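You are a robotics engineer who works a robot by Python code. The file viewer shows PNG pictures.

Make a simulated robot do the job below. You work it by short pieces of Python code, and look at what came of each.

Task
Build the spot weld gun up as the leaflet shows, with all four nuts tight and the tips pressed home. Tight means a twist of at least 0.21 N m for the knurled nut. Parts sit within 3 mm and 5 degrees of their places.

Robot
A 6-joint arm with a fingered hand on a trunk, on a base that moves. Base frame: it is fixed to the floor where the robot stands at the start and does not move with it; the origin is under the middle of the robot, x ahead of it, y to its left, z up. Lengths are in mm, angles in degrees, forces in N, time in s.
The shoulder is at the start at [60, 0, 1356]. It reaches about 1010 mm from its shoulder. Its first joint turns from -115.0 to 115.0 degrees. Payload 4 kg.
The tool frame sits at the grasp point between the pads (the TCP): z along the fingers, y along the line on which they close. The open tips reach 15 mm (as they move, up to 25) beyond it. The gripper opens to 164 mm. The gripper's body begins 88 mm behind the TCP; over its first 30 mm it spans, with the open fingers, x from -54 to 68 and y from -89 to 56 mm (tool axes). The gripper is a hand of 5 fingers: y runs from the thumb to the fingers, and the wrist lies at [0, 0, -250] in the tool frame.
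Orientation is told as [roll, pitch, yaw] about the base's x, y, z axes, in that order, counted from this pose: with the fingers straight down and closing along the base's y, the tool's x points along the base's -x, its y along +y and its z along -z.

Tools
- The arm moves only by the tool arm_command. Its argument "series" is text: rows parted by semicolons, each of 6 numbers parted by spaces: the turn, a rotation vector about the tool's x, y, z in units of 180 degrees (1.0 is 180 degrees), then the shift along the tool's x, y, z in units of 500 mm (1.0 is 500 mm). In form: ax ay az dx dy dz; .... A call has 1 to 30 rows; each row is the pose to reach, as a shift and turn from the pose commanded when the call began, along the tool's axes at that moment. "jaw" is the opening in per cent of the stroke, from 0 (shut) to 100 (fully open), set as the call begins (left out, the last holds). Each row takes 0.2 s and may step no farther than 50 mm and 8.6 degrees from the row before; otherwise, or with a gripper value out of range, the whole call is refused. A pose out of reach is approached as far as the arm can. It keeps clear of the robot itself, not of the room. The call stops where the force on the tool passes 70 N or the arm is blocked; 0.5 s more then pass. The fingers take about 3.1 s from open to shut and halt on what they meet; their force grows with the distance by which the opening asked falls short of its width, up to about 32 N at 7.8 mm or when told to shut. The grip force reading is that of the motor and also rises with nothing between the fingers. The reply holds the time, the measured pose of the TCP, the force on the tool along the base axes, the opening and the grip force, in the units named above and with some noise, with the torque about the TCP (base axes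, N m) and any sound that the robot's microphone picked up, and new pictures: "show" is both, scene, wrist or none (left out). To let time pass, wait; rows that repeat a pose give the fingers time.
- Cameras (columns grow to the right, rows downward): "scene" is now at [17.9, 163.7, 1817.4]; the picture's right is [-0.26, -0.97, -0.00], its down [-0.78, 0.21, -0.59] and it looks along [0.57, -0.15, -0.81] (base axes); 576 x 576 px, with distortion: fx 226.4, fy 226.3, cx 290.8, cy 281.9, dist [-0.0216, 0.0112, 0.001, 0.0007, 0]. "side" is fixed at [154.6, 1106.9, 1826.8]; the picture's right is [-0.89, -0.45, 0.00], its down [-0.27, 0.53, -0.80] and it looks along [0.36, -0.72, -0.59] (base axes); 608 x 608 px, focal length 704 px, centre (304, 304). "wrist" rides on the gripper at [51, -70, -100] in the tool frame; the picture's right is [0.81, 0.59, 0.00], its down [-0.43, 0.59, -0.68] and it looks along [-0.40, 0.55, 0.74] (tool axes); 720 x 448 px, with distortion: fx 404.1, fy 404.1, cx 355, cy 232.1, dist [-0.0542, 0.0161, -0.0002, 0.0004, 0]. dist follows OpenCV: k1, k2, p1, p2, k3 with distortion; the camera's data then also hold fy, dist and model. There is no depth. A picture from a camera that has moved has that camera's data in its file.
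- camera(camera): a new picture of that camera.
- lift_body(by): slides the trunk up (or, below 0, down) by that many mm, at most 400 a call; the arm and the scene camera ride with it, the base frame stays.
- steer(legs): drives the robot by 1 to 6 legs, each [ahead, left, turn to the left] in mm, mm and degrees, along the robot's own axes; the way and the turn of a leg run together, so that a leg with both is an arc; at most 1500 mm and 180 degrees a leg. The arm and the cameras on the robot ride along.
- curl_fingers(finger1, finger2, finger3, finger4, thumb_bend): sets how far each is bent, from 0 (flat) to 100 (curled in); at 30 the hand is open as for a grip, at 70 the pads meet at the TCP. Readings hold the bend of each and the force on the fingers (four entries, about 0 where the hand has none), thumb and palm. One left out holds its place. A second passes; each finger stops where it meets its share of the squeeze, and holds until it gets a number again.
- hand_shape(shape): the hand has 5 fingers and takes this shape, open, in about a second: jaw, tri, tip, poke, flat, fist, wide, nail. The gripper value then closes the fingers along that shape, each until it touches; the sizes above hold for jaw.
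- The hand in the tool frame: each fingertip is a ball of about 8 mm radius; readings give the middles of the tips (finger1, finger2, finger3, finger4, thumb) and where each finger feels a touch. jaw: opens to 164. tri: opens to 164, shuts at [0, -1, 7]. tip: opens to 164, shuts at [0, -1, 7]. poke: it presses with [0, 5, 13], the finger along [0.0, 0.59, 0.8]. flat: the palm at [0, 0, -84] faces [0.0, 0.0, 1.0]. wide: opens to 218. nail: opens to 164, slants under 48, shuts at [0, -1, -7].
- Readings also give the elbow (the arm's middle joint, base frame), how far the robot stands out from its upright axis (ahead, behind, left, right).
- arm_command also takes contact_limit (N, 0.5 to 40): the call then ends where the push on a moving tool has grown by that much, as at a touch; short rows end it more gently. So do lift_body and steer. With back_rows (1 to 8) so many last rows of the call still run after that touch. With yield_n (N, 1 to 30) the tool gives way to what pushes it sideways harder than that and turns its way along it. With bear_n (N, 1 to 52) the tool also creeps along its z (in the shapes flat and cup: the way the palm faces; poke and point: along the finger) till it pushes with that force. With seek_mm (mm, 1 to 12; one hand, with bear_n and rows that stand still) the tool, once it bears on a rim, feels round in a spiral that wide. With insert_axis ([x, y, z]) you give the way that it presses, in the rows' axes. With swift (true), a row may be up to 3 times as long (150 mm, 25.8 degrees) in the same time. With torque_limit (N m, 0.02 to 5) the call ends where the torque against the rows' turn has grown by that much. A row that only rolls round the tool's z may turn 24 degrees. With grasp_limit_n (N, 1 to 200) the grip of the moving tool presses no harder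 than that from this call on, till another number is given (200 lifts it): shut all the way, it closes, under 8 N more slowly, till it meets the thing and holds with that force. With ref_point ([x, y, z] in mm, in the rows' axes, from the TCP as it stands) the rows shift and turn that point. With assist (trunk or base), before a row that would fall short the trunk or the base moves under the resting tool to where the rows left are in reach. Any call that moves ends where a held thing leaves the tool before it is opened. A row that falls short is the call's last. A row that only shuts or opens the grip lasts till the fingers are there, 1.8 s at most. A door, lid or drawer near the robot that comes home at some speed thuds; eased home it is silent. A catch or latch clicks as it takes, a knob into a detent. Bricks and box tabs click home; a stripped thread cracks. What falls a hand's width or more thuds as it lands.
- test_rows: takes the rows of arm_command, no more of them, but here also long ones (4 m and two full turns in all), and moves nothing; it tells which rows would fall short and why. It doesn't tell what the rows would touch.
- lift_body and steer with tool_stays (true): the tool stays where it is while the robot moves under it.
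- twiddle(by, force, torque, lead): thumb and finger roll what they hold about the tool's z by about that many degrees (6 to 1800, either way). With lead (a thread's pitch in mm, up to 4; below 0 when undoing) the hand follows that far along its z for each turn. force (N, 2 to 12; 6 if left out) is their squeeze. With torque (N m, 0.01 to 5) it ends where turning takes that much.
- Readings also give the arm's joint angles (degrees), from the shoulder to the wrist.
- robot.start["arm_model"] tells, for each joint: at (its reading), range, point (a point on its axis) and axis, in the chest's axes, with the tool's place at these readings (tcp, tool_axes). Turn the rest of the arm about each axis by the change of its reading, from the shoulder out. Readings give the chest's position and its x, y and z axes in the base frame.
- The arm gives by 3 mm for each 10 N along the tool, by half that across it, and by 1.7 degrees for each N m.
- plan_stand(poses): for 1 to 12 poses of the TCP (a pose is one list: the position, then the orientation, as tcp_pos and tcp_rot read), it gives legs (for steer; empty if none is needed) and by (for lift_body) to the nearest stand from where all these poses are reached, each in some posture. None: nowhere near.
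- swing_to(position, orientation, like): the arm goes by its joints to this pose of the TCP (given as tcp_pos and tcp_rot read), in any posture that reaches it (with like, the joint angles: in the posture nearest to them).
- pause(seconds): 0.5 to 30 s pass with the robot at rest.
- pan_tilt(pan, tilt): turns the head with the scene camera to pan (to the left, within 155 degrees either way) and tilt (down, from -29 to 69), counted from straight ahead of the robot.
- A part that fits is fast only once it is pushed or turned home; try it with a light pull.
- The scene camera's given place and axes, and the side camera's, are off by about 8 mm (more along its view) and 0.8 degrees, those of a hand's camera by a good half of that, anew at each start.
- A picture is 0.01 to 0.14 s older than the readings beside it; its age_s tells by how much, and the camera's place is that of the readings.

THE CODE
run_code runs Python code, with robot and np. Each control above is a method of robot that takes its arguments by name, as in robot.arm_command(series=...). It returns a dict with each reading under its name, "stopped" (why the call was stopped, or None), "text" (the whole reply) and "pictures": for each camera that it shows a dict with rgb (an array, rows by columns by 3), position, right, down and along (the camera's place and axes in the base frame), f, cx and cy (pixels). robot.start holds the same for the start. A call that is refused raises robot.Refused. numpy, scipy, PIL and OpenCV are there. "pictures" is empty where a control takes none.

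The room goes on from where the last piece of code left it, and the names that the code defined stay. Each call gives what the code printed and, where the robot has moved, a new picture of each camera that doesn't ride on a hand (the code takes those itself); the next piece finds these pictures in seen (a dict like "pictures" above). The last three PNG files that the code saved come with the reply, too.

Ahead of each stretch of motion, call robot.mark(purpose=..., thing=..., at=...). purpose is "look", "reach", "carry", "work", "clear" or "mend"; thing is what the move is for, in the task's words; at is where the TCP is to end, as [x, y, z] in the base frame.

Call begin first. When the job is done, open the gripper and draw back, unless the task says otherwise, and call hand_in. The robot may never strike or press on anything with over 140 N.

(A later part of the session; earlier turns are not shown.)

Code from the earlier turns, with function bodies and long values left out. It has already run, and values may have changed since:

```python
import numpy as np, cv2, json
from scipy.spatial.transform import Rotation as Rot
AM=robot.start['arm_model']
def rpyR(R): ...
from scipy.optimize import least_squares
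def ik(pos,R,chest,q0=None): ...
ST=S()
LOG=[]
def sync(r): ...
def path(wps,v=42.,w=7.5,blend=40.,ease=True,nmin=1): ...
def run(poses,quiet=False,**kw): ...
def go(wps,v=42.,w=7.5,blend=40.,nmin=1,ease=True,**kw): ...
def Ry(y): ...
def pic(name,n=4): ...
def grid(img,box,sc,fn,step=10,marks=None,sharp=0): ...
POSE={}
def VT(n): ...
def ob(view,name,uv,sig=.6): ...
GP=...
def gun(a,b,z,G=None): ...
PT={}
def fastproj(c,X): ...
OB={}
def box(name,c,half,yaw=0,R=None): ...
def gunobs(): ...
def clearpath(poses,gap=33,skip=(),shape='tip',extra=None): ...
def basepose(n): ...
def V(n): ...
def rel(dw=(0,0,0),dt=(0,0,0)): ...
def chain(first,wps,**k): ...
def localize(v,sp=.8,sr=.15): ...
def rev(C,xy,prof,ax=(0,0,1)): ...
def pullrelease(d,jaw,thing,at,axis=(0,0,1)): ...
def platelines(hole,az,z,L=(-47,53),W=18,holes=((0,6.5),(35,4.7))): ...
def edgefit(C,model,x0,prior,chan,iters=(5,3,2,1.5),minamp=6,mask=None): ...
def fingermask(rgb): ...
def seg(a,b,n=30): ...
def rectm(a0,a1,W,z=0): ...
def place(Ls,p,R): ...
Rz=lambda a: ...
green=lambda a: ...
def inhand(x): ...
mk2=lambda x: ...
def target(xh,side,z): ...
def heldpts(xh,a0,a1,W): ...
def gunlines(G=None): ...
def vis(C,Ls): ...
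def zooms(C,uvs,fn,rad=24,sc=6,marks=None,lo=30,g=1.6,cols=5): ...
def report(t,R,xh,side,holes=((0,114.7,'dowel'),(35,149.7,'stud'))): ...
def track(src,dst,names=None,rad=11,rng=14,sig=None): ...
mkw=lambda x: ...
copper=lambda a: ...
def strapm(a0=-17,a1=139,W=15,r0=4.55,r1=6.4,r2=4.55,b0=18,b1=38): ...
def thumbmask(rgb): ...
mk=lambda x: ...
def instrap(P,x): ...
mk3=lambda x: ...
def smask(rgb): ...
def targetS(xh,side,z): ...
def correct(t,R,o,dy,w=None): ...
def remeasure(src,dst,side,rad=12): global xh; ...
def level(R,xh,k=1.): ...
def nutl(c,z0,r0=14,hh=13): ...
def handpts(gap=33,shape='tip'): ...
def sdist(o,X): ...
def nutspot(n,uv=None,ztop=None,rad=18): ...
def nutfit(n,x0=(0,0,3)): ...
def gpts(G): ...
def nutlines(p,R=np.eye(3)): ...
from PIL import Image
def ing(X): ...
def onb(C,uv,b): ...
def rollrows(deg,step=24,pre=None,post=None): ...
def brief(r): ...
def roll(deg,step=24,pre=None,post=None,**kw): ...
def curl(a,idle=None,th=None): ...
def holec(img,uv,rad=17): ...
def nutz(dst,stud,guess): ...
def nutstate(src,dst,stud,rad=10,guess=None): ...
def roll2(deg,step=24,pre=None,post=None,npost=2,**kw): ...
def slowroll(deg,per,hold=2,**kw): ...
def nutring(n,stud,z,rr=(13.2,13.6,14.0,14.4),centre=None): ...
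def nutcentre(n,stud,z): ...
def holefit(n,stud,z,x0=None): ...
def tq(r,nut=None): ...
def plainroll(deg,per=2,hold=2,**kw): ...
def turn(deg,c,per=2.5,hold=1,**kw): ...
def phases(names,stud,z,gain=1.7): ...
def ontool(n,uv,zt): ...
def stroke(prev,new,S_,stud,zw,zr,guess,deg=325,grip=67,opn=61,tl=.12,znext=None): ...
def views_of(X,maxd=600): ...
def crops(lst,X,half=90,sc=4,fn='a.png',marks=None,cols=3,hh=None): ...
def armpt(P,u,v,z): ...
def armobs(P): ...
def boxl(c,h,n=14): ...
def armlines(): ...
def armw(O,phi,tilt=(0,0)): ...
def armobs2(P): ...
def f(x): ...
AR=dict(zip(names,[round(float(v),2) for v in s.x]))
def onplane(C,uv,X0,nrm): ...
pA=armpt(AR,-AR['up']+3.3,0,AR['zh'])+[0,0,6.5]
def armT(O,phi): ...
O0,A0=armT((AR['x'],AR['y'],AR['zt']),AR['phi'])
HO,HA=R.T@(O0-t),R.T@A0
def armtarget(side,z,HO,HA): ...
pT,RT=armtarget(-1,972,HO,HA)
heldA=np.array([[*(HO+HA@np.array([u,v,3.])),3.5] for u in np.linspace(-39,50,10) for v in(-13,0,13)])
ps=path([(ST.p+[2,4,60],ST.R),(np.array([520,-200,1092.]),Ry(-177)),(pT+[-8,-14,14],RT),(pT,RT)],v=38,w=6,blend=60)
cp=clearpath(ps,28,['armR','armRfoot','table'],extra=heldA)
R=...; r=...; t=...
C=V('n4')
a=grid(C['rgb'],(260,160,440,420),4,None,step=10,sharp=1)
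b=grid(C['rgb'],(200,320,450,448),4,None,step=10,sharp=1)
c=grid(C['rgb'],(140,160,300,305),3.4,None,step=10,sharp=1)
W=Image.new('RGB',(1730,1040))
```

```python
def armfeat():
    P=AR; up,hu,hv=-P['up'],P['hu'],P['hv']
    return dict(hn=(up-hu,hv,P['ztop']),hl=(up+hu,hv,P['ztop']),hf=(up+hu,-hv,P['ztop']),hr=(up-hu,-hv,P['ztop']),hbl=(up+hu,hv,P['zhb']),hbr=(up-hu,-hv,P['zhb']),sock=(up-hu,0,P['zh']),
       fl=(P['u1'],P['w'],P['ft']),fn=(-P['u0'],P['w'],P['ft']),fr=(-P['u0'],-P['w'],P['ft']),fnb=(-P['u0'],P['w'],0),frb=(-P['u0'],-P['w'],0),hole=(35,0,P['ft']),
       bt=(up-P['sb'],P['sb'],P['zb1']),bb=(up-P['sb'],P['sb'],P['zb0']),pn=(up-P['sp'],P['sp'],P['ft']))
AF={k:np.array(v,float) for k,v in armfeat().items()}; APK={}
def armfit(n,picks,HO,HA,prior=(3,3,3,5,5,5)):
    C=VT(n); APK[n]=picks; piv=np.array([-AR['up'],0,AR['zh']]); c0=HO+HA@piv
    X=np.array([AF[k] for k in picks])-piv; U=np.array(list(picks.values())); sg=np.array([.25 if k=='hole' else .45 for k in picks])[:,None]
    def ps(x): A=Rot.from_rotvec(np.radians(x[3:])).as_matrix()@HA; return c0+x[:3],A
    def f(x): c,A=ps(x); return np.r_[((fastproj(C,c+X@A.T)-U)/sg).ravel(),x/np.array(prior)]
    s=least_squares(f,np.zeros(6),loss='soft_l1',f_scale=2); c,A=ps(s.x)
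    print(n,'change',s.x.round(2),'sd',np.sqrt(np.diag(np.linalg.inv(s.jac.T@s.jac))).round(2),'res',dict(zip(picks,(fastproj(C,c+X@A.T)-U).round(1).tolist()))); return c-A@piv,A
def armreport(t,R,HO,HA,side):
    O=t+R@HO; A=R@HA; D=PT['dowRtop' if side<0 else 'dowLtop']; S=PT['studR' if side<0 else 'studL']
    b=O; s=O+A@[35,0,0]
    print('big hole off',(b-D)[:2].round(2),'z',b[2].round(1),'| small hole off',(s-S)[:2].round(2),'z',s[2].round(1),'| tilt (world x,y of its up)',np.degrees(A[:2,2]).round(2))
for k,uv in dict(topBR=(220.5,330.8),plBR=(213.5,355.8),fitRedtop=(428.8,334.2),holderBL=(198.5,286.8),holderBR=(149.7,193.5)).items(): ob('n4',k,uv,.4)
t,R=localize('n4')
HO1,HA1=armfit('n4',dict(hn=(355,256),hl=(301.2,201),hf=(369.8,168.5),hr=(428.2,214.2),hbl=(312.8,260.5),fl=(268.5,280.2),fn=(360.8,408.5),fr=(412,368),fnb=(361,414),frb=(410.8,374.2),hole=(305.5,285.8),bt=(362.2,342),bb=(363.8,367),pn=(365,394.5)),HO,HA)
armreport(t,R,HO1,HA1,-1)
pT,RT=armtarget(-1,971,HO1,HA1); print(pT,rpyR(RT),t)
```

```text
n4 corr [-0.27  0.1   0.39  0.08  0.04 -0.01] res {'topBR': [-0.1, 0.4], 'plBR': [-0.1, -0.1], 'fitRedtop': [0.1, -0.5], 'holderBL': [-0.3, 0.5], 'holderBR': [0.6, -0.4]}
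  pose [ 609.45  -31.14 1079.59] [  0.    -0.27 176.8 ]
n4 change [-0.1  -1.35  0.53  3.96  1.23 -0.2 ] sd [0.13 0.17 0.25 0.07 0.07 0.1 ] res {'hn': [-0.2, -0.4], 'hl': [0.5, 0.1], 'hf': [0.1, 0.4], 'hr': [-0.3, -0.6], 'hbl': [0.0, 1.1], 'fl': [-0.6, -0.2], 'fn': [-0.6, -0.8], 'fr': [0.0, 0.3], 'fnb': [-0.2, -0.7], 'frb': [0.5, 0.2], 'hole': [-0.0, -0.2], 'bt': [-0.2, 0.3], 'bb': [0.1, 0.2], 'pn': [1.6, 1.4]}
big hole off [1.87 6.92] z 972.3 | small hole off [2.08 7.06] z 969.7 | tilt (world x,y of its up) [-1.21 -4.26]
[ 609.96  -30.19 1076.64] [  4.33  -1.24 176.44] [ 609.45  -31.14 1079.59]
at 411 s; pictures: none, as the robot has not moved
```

```python
HO,HA=HO1,HA1; ST.p,ST.R=t.copy(),R
pT,RT=armtarget(-1,971.2,HO,HA)
r=go([(pT,RT)],v=3,w=1.8,quiet=True); brief(r)
def patchmatch(A,B,uv,guess,rad=8,rng=8):
    def patch(img,c,half):
        g=(np.arange(-half*4,half*4+1))/4; X,Y=np.meshgrid(c[0]-.5+g,c[1]-.5+g)
        return cv2.remap(img,X.astype(np.float32),Y.astype(np.float32),cv2.INTER_CUBIC,borderMode=cv2.BORDER_REPLICATE).astype(np.float32)
    m=cv2.matchTemplate(patch(B,guess,rad+rng),patch(A,uv,rad),cv2.TM_CCOEFF_NORMED); _,mx,_,lc=cv2.minMaxLoc(m); return np.array(guess)+(np.array(lc)-rng*4)/4,mx
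def armtrack(src,dst,HO,HA,thr=.88):
    A=VT(src)['rgb'];B=VT(dst)['rgb']; out={}
    for k,uv in APK[src].items():
        q,mx=patchmatch(A,B,uv,uv,rad=9 if k=='hole' else 6,rng=7)
        if mx>thr: out[k]=tuple(q)
        else: print('  lost',k,round(mx,2))
    return armfit(dst,out,HO,HA)
pic('n5'); track('n4','n5',rad=8); t,R=localize('n5'); HO,HA=armtrack('n4','n5',HO,HA); armreport(t,R,HO,HA,-1)
C=V('n5'); grid(C['rgb'],(200,130,520,448),3,'b.png',step=40,marks=vis(VT('n5'),[HO+l@HA.T for l in armlines()[:12]+armlines()[-3:-1]])+vis(C,gunlines()))
```

```text
t 411.7 | stop None | pos [611.3, -29.0, 1076.4] rot [4.1, -1.3, 176.7] j6 105.5 | F [0.1, 0.2, -8.5] T [0.02, 0.01, -0.02] | gap 28.1 bend [27.0, 65.0, 65.0, 25.0, 63.0] ff [0.0, 18.0, 17.2, 0.0, 57.7, 0.0] | 
n5 corr [-0.36 -0.09  0.59  0.01  0.05  0.03] res {'topBR': [0.1, 0.8], 'plBR': [-0.2, -0.2], 'fitRedtop': [0.1, -0.6], 'holderBL': [-0.3, 0.4], 'holderBR': [0.5, -0.4]}
  pose [ 610.94  -29.34 1076.28] [  4.05  -1.27 176.74]
  lost fl 0.77
  lost fr 0.83
n5 change [ 0.09 -0.21  0.63  0.67  0.02 -0.35] sd [0.14 0.2  0.3  0.08 0.08 0.12] res {'hn': [-0.2, -0.7], 'hl': [0.5, 0.4], 'hf': [-0.1, 0.6], 'hr': [0.6, -0.8], 'hbl': [-0.2, 0.7], 'fn': [-0.3, -1.0], 'fnb': [-0.4, -0.9], 'frb': [1.1, -0.2], 'hole': [-0.0, -0.1], 'bt': [-0.8, 0.5], 'bb': [-0.6, 0.4], 'pn': [1.0, 1.5]}
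big hole off [1.38 2.62] z 969.5 | small hole off [1.77 2.66] z 969.0 | tilt (world x,y of its up) [-0.02 -0.95]
at 412 s; pictures: scene, side, b.png
```

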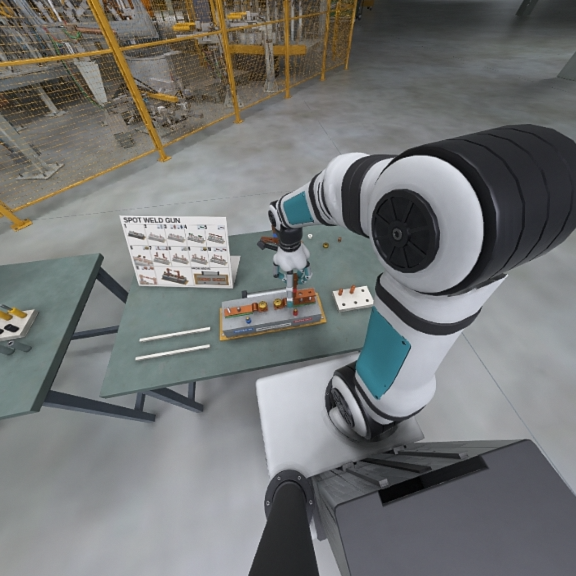

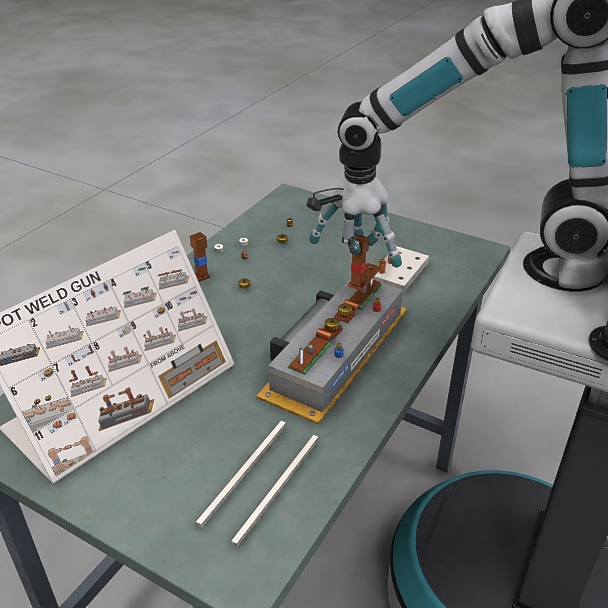

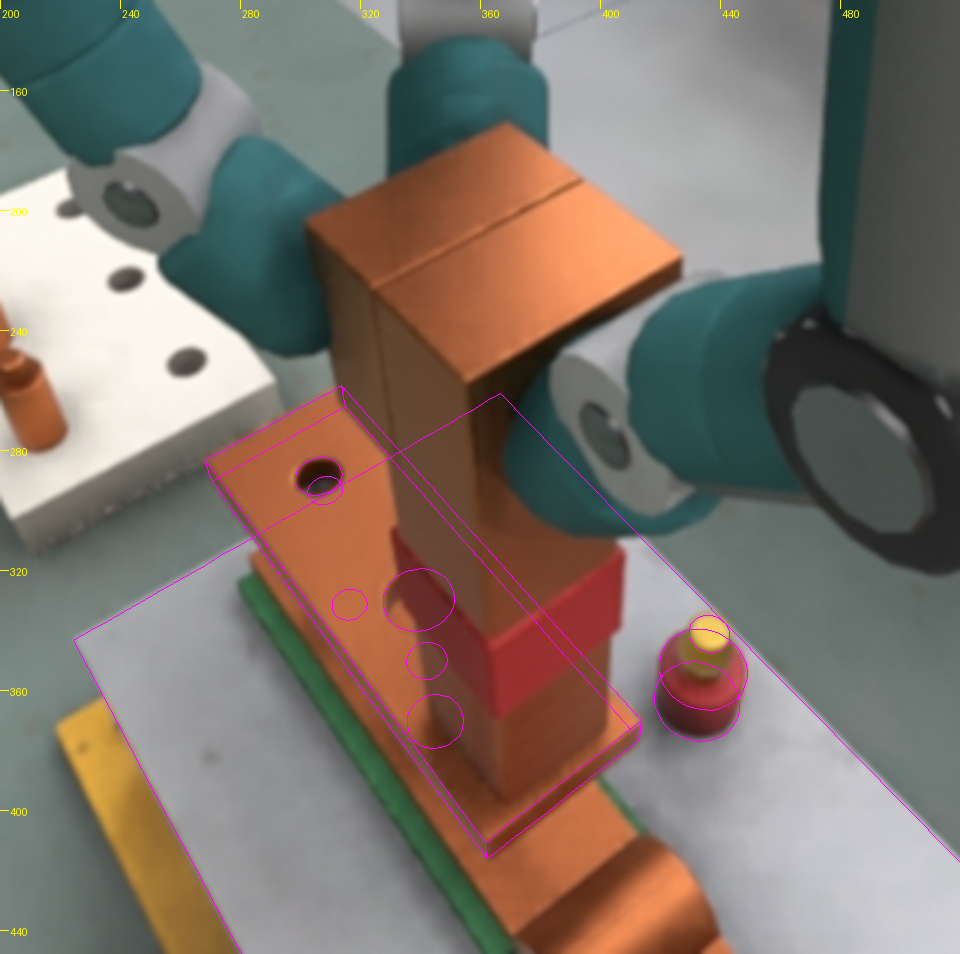

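```python
ST.p,ST.R=t.copy(),R
pT,RT=armtarget(-1,969.2,HO,HA)
ps=[((ST.p+pT)/2,Rot.from_matrix([ST.R,RT]).mean().as_matrix()),(pT,RT),(pT,RT)]+[(pT-[0,0,z],RT) for z in (1,2,3,4.5,6.5,9,12,15)]
r=run(ps,contact_limit=2.5,quiet=True); brief(r)
pic('n6'); track('n5','n6',rad=8); t,R=localize('n6'); HO,HA=armtrack('n4','n6',HO,HA); armreport(t,R,HO,HA,-1)
C=V('n6'); grid(C['rgb'],(200,130,520,448),3,'b.png',step=40,marks=vis(C,gunlines()))
```

```text
t 414.4 | stop None | pos [608.8, -30.5, 1059.9] rot [5.1, -0.9, 175.8] j6 108.0 | F [0.2, 0.5, -8.1] T [0.02, 0.0, 0.02] | gap 28.4 bend [27.0, 65.0, 65.0, 25.0, 63.0] ff [0.0, 18.6, 17.3, 0.1, 60.1, 0.0] | 
n6 corr [-0.73  0.15  0.93  0.11  0.08  0.08] res {'topBR': [-0.0, 0.8], 'plBR': [-0.3, -0.2], 'fitRedtop': [0.2, -0.8], 'holderBL': [-0.1, 0.5], 'holderBR': [0.4, -0.3]}
  pose [ 608.3   -30.43 1060.24] [  4.96  -0.96 175.88]
  lost fn 0.44
  lost fnb 0.69
  lost hole 0.37
n6 change [-0.23 -0.51  0.26  0.16  0.4   0.26] sd [0.16 0.21 0.32 0.11 0.11 0.16] res {'hn': [-0.0, -0.5], 'hl': [0.8, 0.3], 'hf': [-0.1, 0.5], 'hr': [-0.1, -0.3], 'hbl': [-0.3, 0.1], 'fl': [-0.4, -1.5], 'fr': [-0.5, 0.3], 'frb': [0.8, -0.8], 'bt': [-0.4, -0.1], 'bb': [-0.4, 0.6], 'pn': [1.8, 0.5]}
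big hole off [-0.73  0.53] z 953.5 | small hole off [-1.   0.6] z 953.4 | tilt (world x,y of its up) [-0.7  -0.14]
at 414 s; pictures: scene, side, b.png
```

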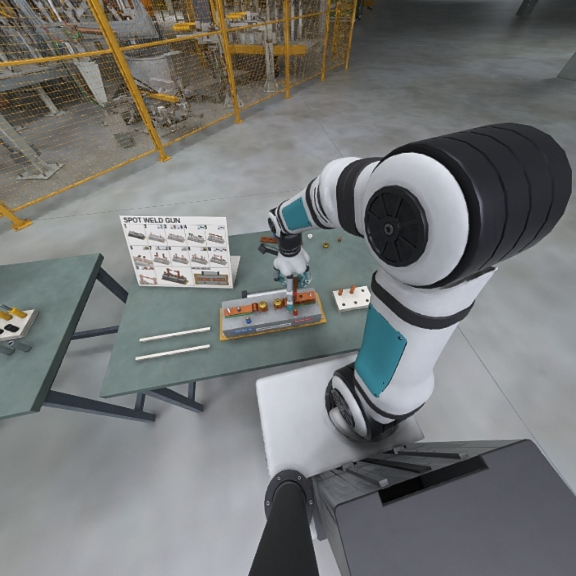

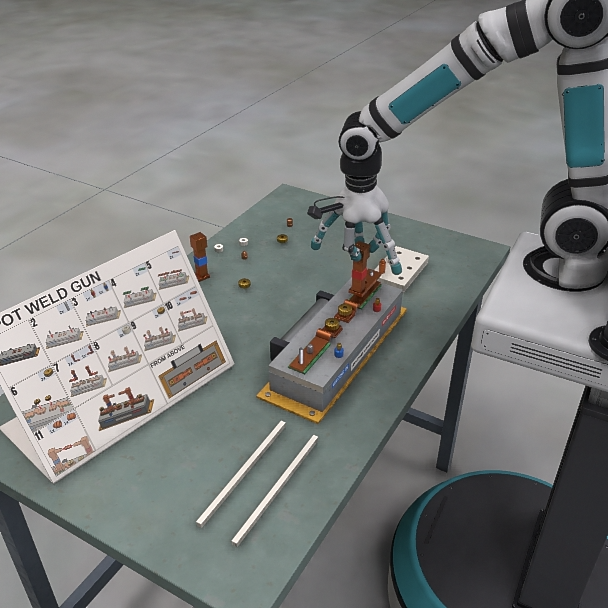

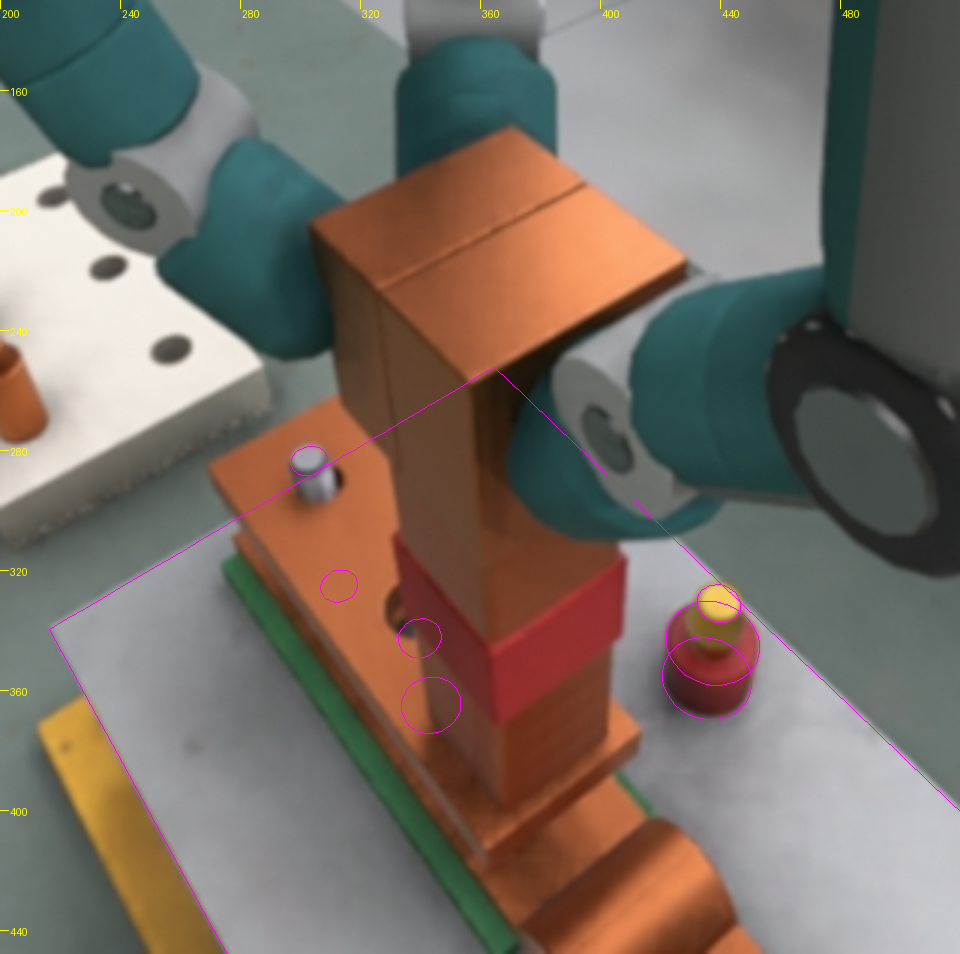

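```python
ST.p=t.copy(); p1=ST.p+[.8,-.5,-1.5]
ps=[(p1,ST.R)]+[(p1-[0,0,z],ST.R) for z in (2,4,6.5,9.5,12.5,15,17,18.5,19.5,20.5,21.5,22.5,23.5)]
r=run(ps,contact_limit=9,quiet=True); brief(r)
pic('n7'); track('n6','n7',rad=8); t,R=localize('n7'); HO,HA=armtrack('n4','n7',HO,HA,thr=.8); armreport(t,R,HO,HA,-1)
C=V('n7'); grid(C['rgb'],(200,130,520,448),3,'b.png',step=40,marks=vis(C,gunlines()))
```

```text
t 417.5 | stop stopped in row 13: the force on the tool changed by as much as was asked; the commanded pose now lies on the row's line, as far along as the tool got | pos [610.2, -30.4, 1040.7] rot [5.4, -1.2, 175.9] j6 108.7 | F [0.6, -1.6, -5.6] T [-0.11, 0.03, 0.01] | gap 28.4 bend [27.0, 65.0, 65.0, 25.0, 63.0] ff [0.0, 19.2, 18.0, 0.0, 62.2, 0.1] | 
n7 corr [-0.32  0.46  0.74  0.17  0.05 -0.04] res {'topBR': [-0.1, 0.8], 'plBR': [-0.4, -0.2], 'fitRedtop': [0.2, -0.6], 'holderBL': [-0.2, 0.6], 'holderBR': [0.9, -0.4]}
  pose [ 610.12  -30.55 1041.77] [  5.2   -1.22 175.86]
  lost hr 0.7
  lost fn 0.45
  lost fr 0.71
  lost fnb 0.49
  lost frb 0.69
  lost hole 0.36
  lost bb 0.79
n7 change [-0.03 -0.2  -0.22 -0.14 -0.45  0.01] sd [0.16 0.25 0.36 0.12 0.14 0.18] res {'hn': [-0.1, -0.2], 'hl': [0.6, 0.2], 'hf': [-0.1, 0.2], 'hbl': [-0.5, -0.1], 'fl': [-0.3, -0.5], 'bt': [-0.5, -0.2], 'pn': [1.6, 0.4]}
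big hole off [-0.23  0.04] z 935.4 | small hole off [-0.54  0.12] z 935.5 | tilt (world x,y of its up) [0.03 0.18]
at 417 s; pictures: scene, side, b.png
```

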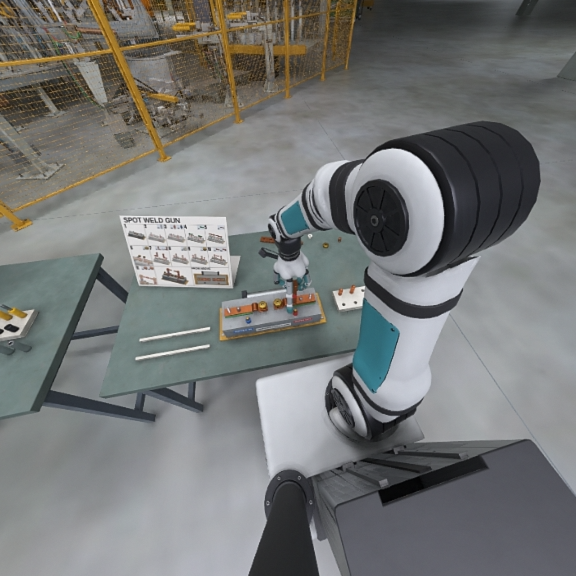

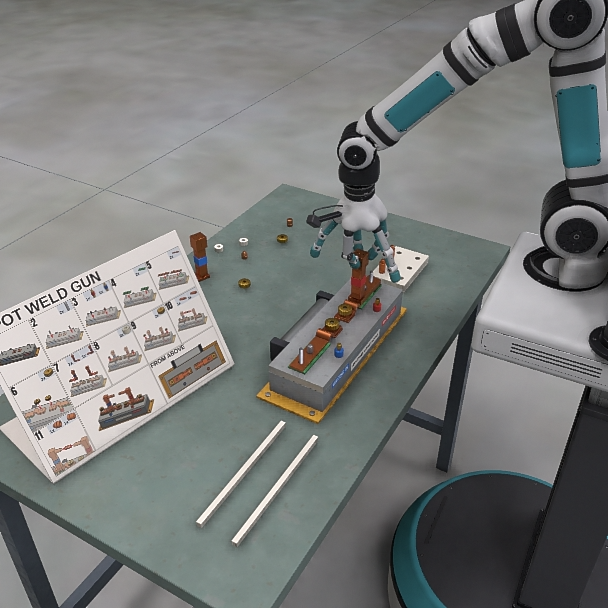

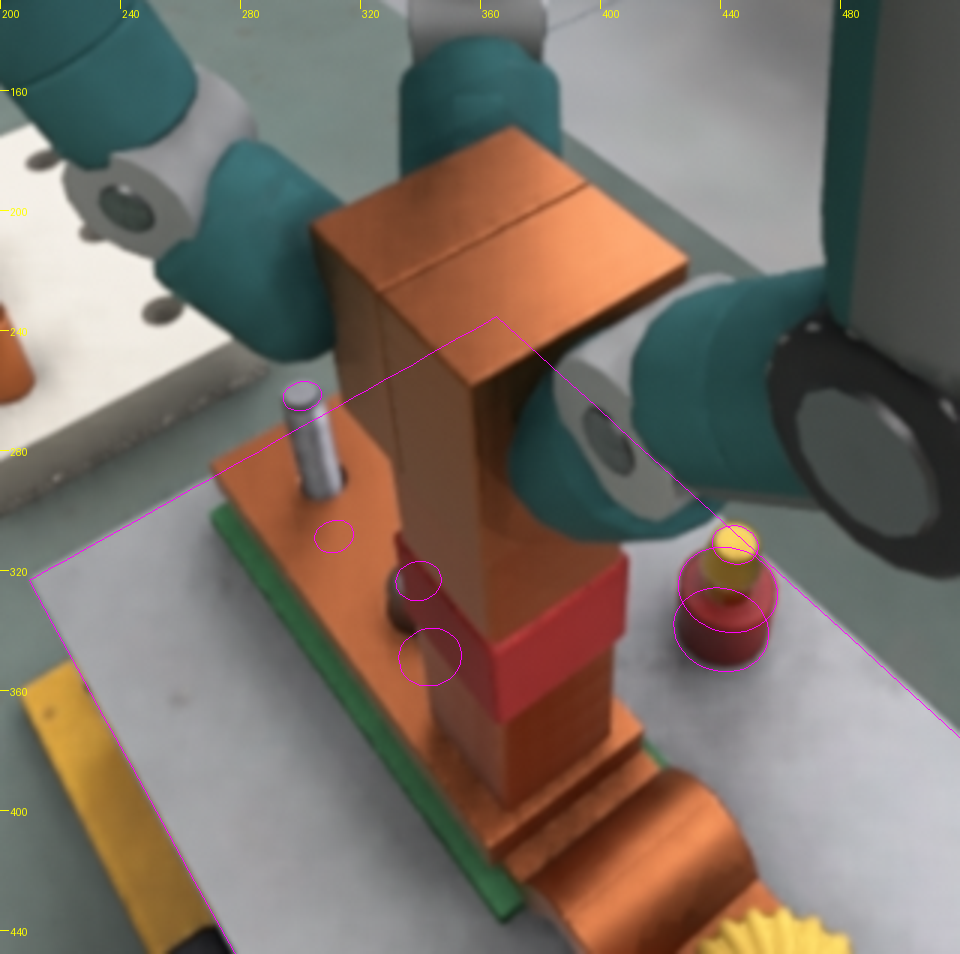

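```python
ST.p=t.copy()
r=run([(rel(dw=(0,-.3,-z)),ST.R) for z in (1.2,2.4,3.2,3.2)],quiet=True); brief(r)
pic('n8'); track('n7','n8',rad=8); t,R=localize('n8'); HO,HA=armtrack('n7','n8',HO,HA,thr=.8); armreport(t,R,HO,HA,-1)
C=V('n8'); grid(C['rgb'],(260,240,460,448),5,'b.png',step=20,sharp=1)
```

```text
t 418.3 | stop None | pos [610.2, -29.9, 1040.5] rot [5.4, -1.1, 175.9] j6 108.8 | F [0.5, -3.3, 1.5] T [-0.02, 0.05, 0.0] | gap 28.4 bend [27.0, 65.0, 65.0, 25.0, 63.0] ff [0.1, 20.0, 18.9, 0.1, 65.9, 0.1] | 
n8 corr [-0.3   0.44  0.78  0.19  0.05 -0.02] res {'topBR': [-0.1, 0.9], 'plBR': [-0.5, -0.3], 'fitRedtop': [0.3, -0.7], 'holderBL': [-0.2, 0.6], 'holderBR': [0.9, -0.3]}
  pose [ 610.17  -30.04 1041.64] [  5.16  -1.12 175.87]
n8 change [ 0.04  0.11 -0.21 -0.3  -0.24 -0.12] sd [0.16 0.25 0.36 0.12 0.14 0.18] res {'hn': [-0.1, -0.2], 'hl': [0.4, 0.1], 'hf': [0.0, 0.2], 'hbl': [-0.3, 0.3], 'fl': [-0.3, -0.6], 'bt': [-0.7, -0.3], 'pn': [1.7, 0.4]}
big hole off [-0.35  0.04] z 935.7 | small hole off [-0.59  0.11] z 935.9 | tilt (world x,y of its up) [0.19 0.43]
at 418 s; pictures: scene, side, b.png
```

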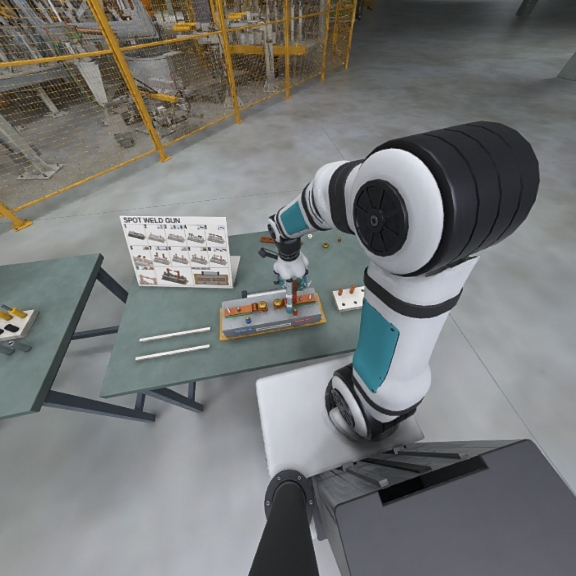

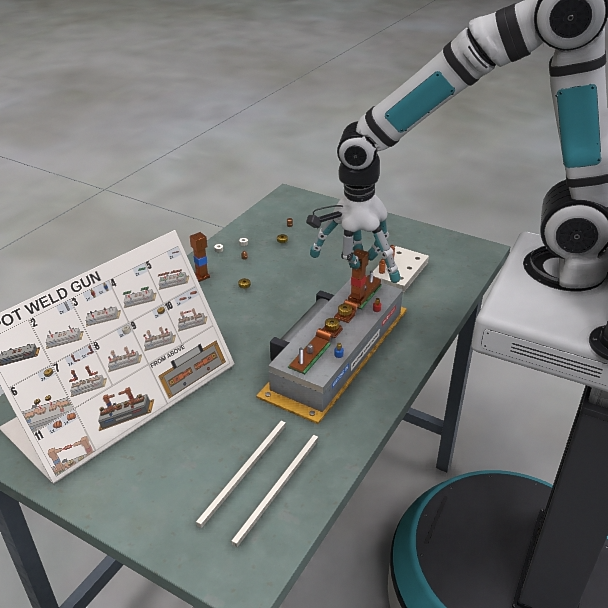

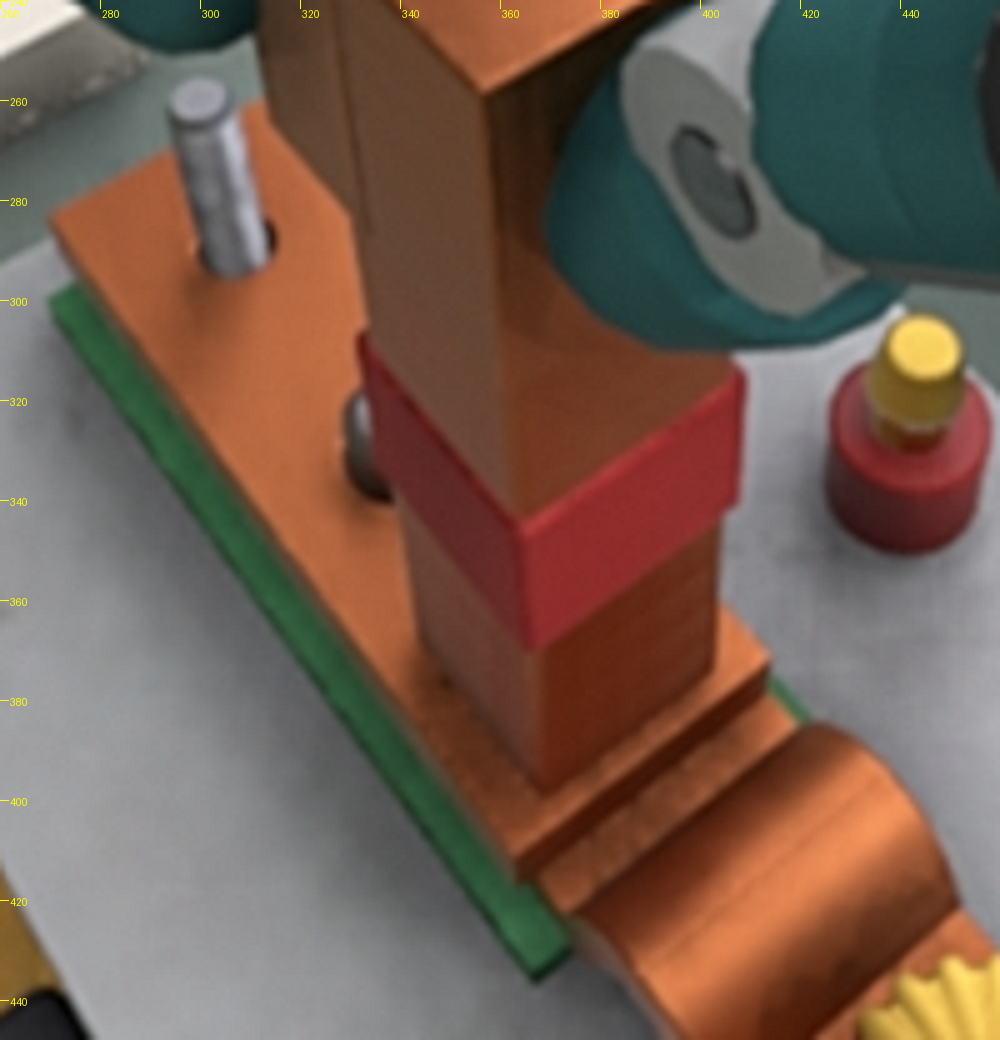

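```python
print(AM['range'])
ARR=dict(O=gun(-114.8,0,10.5),phi=GP['yaw']-90)
for k in ('armR','armRfoot'): OB.pop(k,None)
def armobst(nm,side):
    box(nm+'post',gun(side*85.9,0,10.5+45),(11,11,40),GP['yaw']); box(nm+'head',gun(side*85.9,0,10.5+98.5),(14,15,15),GP['yaw']); box(nm+'foot',gun(side*120.2,0,14),(16,47,3.5),GP['yaw'])
armobst('aR',-1)
for ch in ([272,-110,1205],[262,-100,1205]):
    print(ch)
    for nm,p,y in [('blue',(1030,-45,956),0),('blueup',(1030,-45,1090),0),('bush1',(1056,-165,866),-90),('studR',(605.7,-90.4,965),-90),('studRup',(605.7,-90.4,1090),-90),('studL',(623,209,965),-90),('armL',(619,145,1080),0)]:
        q,ok=ik(np.array(p,float),Ry(y),ch,np.array([0,40,0,90,0,50,0.])); print('  ',nm,q.round(),ok)
print(OB['armB'],OB['armBfoot'],OB['table'])
print(views_of([1030,-20,860],900))
```

```text
[[-112.0, 112.0], [-18.0, 155.0], [0.0, 0.0], [2.0, 147.0], [-164.0, 164.0], [-81.0, 81.0], [-172.0, 172.0]]
[272, -110, 1205]
   blue [ -5.  59.   0.  57.   0.  63. -85.] True
   blueup [ -5.  51.   0.  52.   0.  77. -85.] True
   bush1 [ 4. 74.  0. 43.  0. 63. -4.] True
   studR [ -4.   3.   0. 150.   0.  27.   4.] False
   studRup [ -4. -18.   0. 145.   0.  53.   4.] True
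   studL [-47.  21.   0. 123.   0.  36.  47.] True
   armL [-41.   1.   0. 128.   0.  50. -49.] True
[262, -100, 1205]
   blue [ -4.  61.   0.  54.   0.  65. -86.] True
   blueup [ -4.  54.   0.  48.   0.  78. -86.] True
   bush1 [ 5. 77.  0. 37.  0. 66. -5.] True
   studR [ -2.   4.   0. 149.   0.  28.   2.] False
   studRup [ -2. -16.   0. 144.   0.  52.   2.] True
   studL [-46.  21.   0. 123.   0.  36.  46.] True
   armL [-39.   2.   0. 128.   0.  51. -51.] True
('b', array([1030.,  -45.,  911.]), array([18., 18., 59.]), array([[1., 0., 0.],
       [0., 1., 0.],
       [0., 0., 1.]])) ('b', array([1045.,  -10.,  856.]), array([20., 50.,  3.]), array([[ 0.94,  0.34,  0.  ],
       [-0.34,  0.94, -0.  ],
       [-0.  ,  0.  ,  1.  ]])) ('b', array([770. ,  30. , 830.5]), array([355., 590.,  20.]), array([[ 1.  ,  0.06,  0.  ],
       [-0.06,  1.  , -0.  ],
       [-0.  ,  0.  ,  1.  ]]))
[(352, 'h3', [153.0, -12.0], False), (357, 'h1', [153.0, -1.0], False), (380, 'c7', [25.0, 80.0], False), (381, 'c6', [25.0, 80.0], False), (383, 'c5', [27.0, 83.0], False), (388, 'g10', [64.0, 46.0], False), (393, 'g9', [66.0, 52.0], False), (402, 'c4', [43.0, 105.0], True), (407, 'k19', [81.0, 63.0], False), (408, 'g8', [77.0, 72.0], True), (417, 'g7', [82.0, 82.0], True), (420, 'g5', [85.0, 89.0], True), (421, 'g6', [86.0, 88.0], True), (423, 'k24', [119.0, 48.0], False), (427, 'k18', [125.0, 50.0], False), (457, 'm13', [190.0, 33.0], False), (458, 'k23', [212.0, 27.0], False), (458, 'm12', [189.0, 31.0], False), (463, 'k15', [209.0, 24.0], False), (476, 'k22', [288.0, 16.0], False), (478, 'd5', [228.0, 3.0], False), (483, 'b2', [85.0, 103.0], True), (483, 'k21', [358.0, 12.0], False), (485, 'k14', [398.0, 15.0], False), (485, 'k16', [388.0, 15.0], False), (486, 'k17', [385.0, 15.0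], False), (487, 'k20', [357.0, 16.0], False), (493, 'd4', [231.0, 22.0], True), (496, 'h5', [273.0, 4.0], True), (500, 'h4', [277.0, 9.0], True), (504, 'd3', [235.0, 33.0], True), (519, 'd1', [445.0, -13.0], True), (564, 'a3', [584.0, 95.0], False), (612, 'b1', [335.0, 41.0], True), (671, 'a2', [553.0, 173.0], False), (751, 'w0', [561.0, -4.0], True), (764, 'a1', [509.0, 128.0], True)]
at 418 s; pictures: none, as the robot has not moved
```

```python
crops(['b1','h4','d4','k21','k22','m12'],[1030,-20,870],half=60,hh=45,sc=5,fn='a.png')
```

```text
at 418 s; pictures: a.png
```

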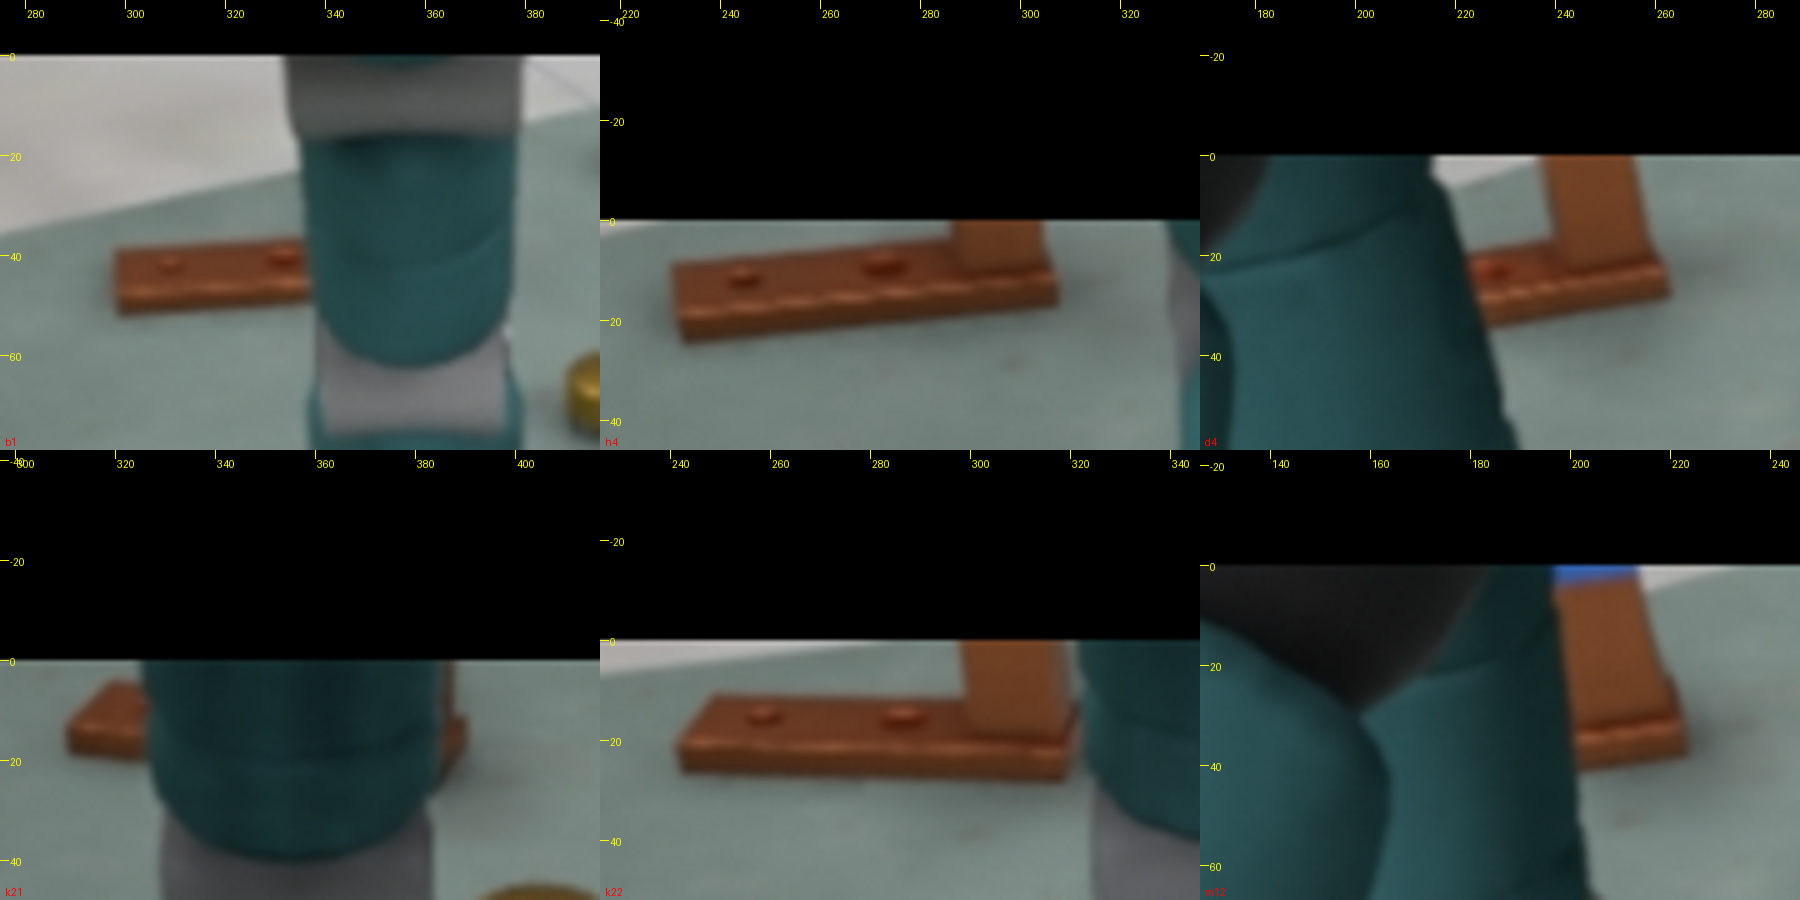

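```python
obsB=[('h4','hole',(244.6,11.4)),('h4','big',(272.8,9)),('h4','flb',(232.4,25)),('h4','fnb',(308,17.2)),('k22','hole',(258.6,15)),('k22','big',(286.6,15.2)),('k22','flb',(242.2,26.6)),('k22','fnb',(319.2,28.6)),('b1','hole',(309,42)),('b1','big',(331.8,40.6)),('b1','flb',(298.8,52.4))]
AF['big']=np.array([0,0,AR['ft']]); AF['flb']=np.array([AR['u1'],AR['w'],0])
CV={n:V(n) for n in('h4','k22','b1')}
f=lambda x:np.concatenate([fastproj(CV[n],(np.array([x[0],x[1],850.6])+Rz(x[2])@AF[k])[None])[0]-uv for n,k,uv in obsB])
s=least_squares(f,[1035,-15,70.]); BO=np.array([s.x[0],s.x[1],850.6]); Bphi=s.x[2]; print(s.x,f(s.x).reshape(-1,2).round(1).tolist())
print('post',BO+Rz(Bphi)@[-28.8,0,0])
```

```text
[1039.13  -19.07   65.99] [[0.8, 0.5], [0.5, 0.2], [0.6, -1.0], [0.3, -0.7], [-0.7, 0.4], [-0.7, 0.6], [-0.9, -0.6], [-1.0, -1.2], [0.6, 0.1], [0.5, 0.1], [0.0, -0.8]]
post [1027.41  -45.38  850.6 ]
at 418 s; pictures: none, as the robot has not moved
```

```python
for k in ('armB','armBfoot'): OB.pop(k,None)
box('armB',BO+Rz(Bphi)@[-28.8,0,56.5],(14.7,14,56.7),Bphi); box('armBfoot',BO+Rz(Bphi)@[5.5,0,3.5],(47.5,16,3.5),Bphi)
ST.p=POSE['n8'][0]-[0,0,.5]
p0=ST.p.copy(); R0=ST.R
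first=[(p0,R0),(p0,R0),(p0+[0,0,5],R0),(p0+[0,0,20],R0)]
ps=chain(first,[(p0+[4,0,56],Ry(-168))],v=25,w=8,ease=False)
print(len(ps),clearpath(ps[2:],56,[]))
robot.mark(purpose='clear',thing='red arm',at=ps[-1][0].tolist())
r=run(ps,jaw=34,quiet=True); brief(r)
pic('n9'); C=V('n9'); grid(C['rgb'],(0,0,720,448),2,'a.png',step=40,marks=vis(C,gunlines()+armw(ARR['O'],ARR['phi'])))
```

```text
7 [(8.3, 'aRhead', 'th', 0), (16.3, 'aRpost', 'th', 0), (69.0, 'studR', 'f2', 0), (76.8, 'nutiR', 'th', 0), (118.0, 'dowR', 'f3', 3)]
t 422.6 | stop None | pos [612.4, -30.1, 1091.6] rot [0.0, 0.0, -167.8] j6 84.4 | F [0.2, 0.5, 0.5] T [0.0, 0.01, 0.01] | gap 55.7 bend [0.0, 56.0, 56.0, 0.0, 56.0] ff [0.0, 0.0, 0.1, 0.0, 0.1, 0.0] |
at 423 s; pictures: scene, side, a.png
```

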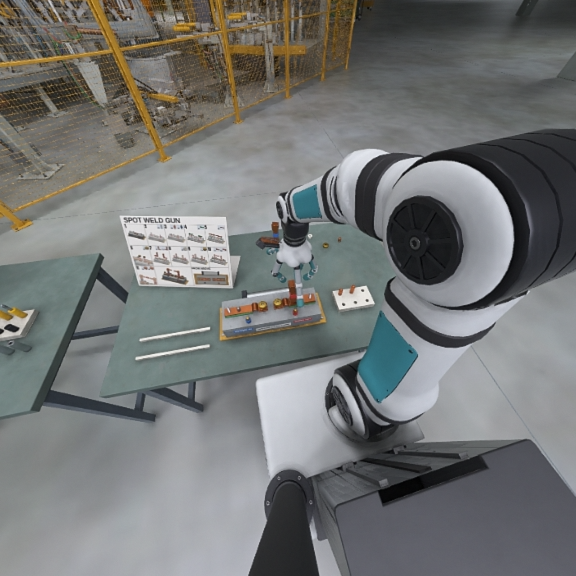

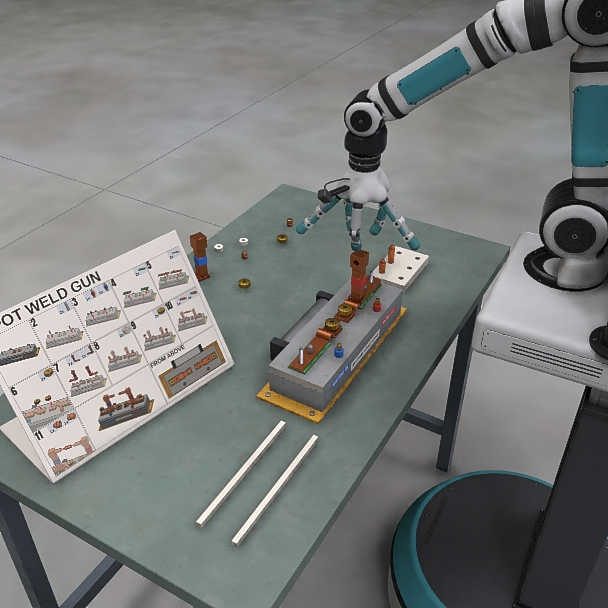

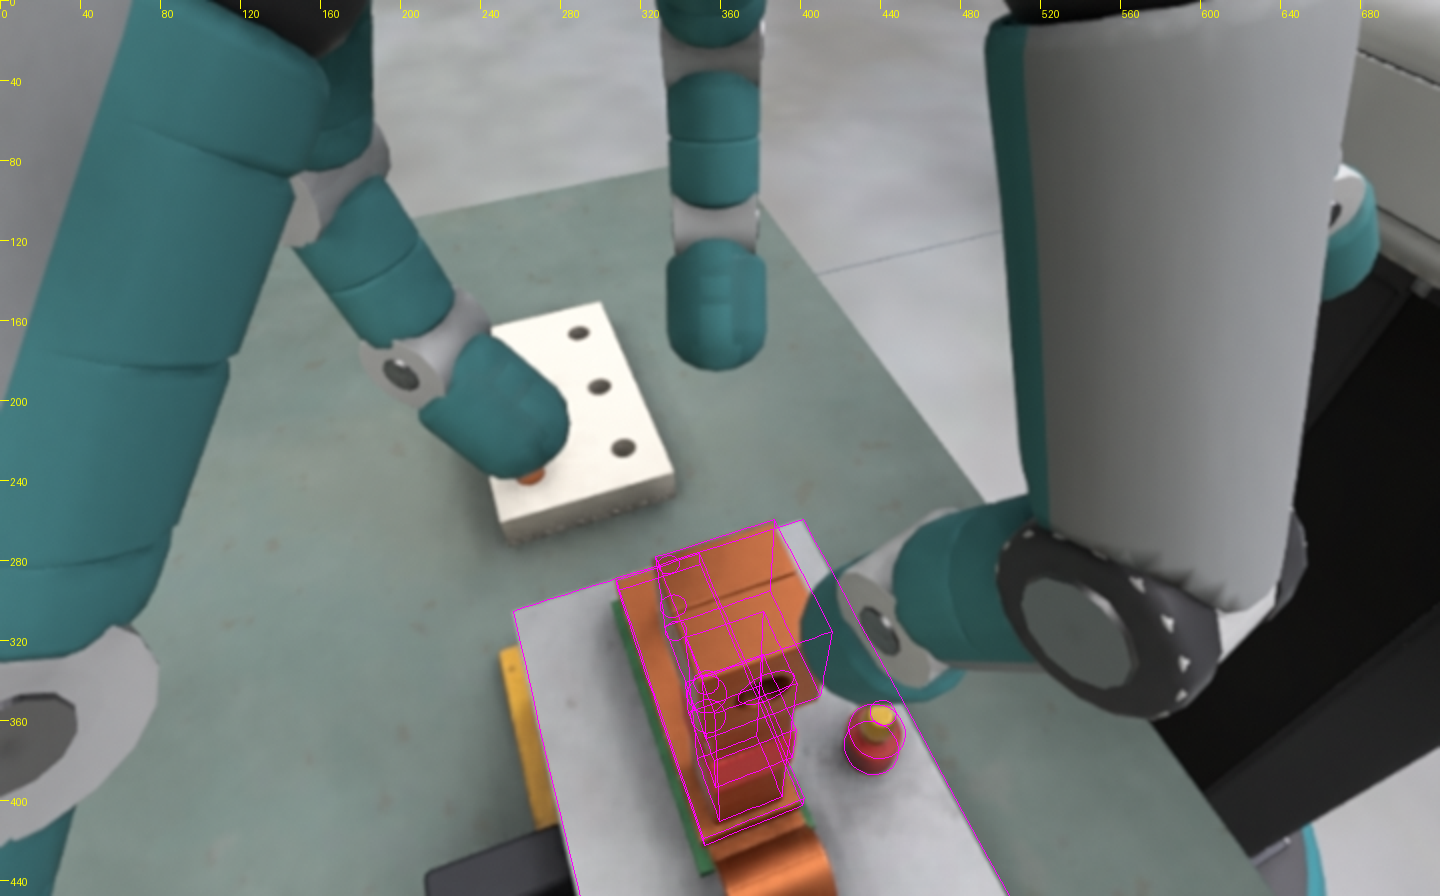

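```python
robot.mark(purpose='reach',thing='blue arm',at=[1028.7,-42.4,955.5])
r=robot.steer(legs=[[80,-94,0]]); LOG.append(r); sync(r); print(r['text'])
pic('p0'); C=V('p0'); grid(C['rgb'],(0,0,720,448),2,'a.png',step=40,marks=vis(C,gunlines())+[fastproj(C,PT[k][None])[0] for k in('shStop','shLtop','holderBL','holderBR')])
```

```text
t: 424.2
tcp_pos: [693.9, -122.8, 1093.0]
tcp_rot: [0.0, 0.1, -167.7]
ft_force: [1.1, -1.1, 0.2]
torque: [0.0, 0.0, 0.02]
finger_gap: 55.7
gripper_force: 0.0
shape: tip
bend: [0.0, 56.0, 56.0, 0.0, 56.0]
finger forces: [0.0, 0.0, 0.0, 0.0, 0.0, 0.1]
fingertips: [[112.8, -35.8, -10.8], [21.0, 30.1, 7.2], [-22.6, 29.0, 6.7], [-113.1, -36.6, -10.8], [0.3, -36.1, 6.9]]
joint angles: [-6.6, 1.0, 0.0, 126.3, 0.2, 52.6, 84.5]
elbow: [350.4, -166.2, 1556.3]
trunk travel left (down, up): [-733.0, 257.0]
robot x, y, heading: [243.6, -170.1, 0.4]
stands out: [566.0, 327.0, 308.0, 308.0]
chest position: [246.8, -171.5, 1204.6]
chest axes: [[1.0, 0.0057, -0.0011], [-0.0057, 1.0, -0.0007], [0.0011, 0.0007, 1.0]]
head pan, tilt: [-14.9, 53.9]
at 424 s; pictures: scene, side, a.png
```

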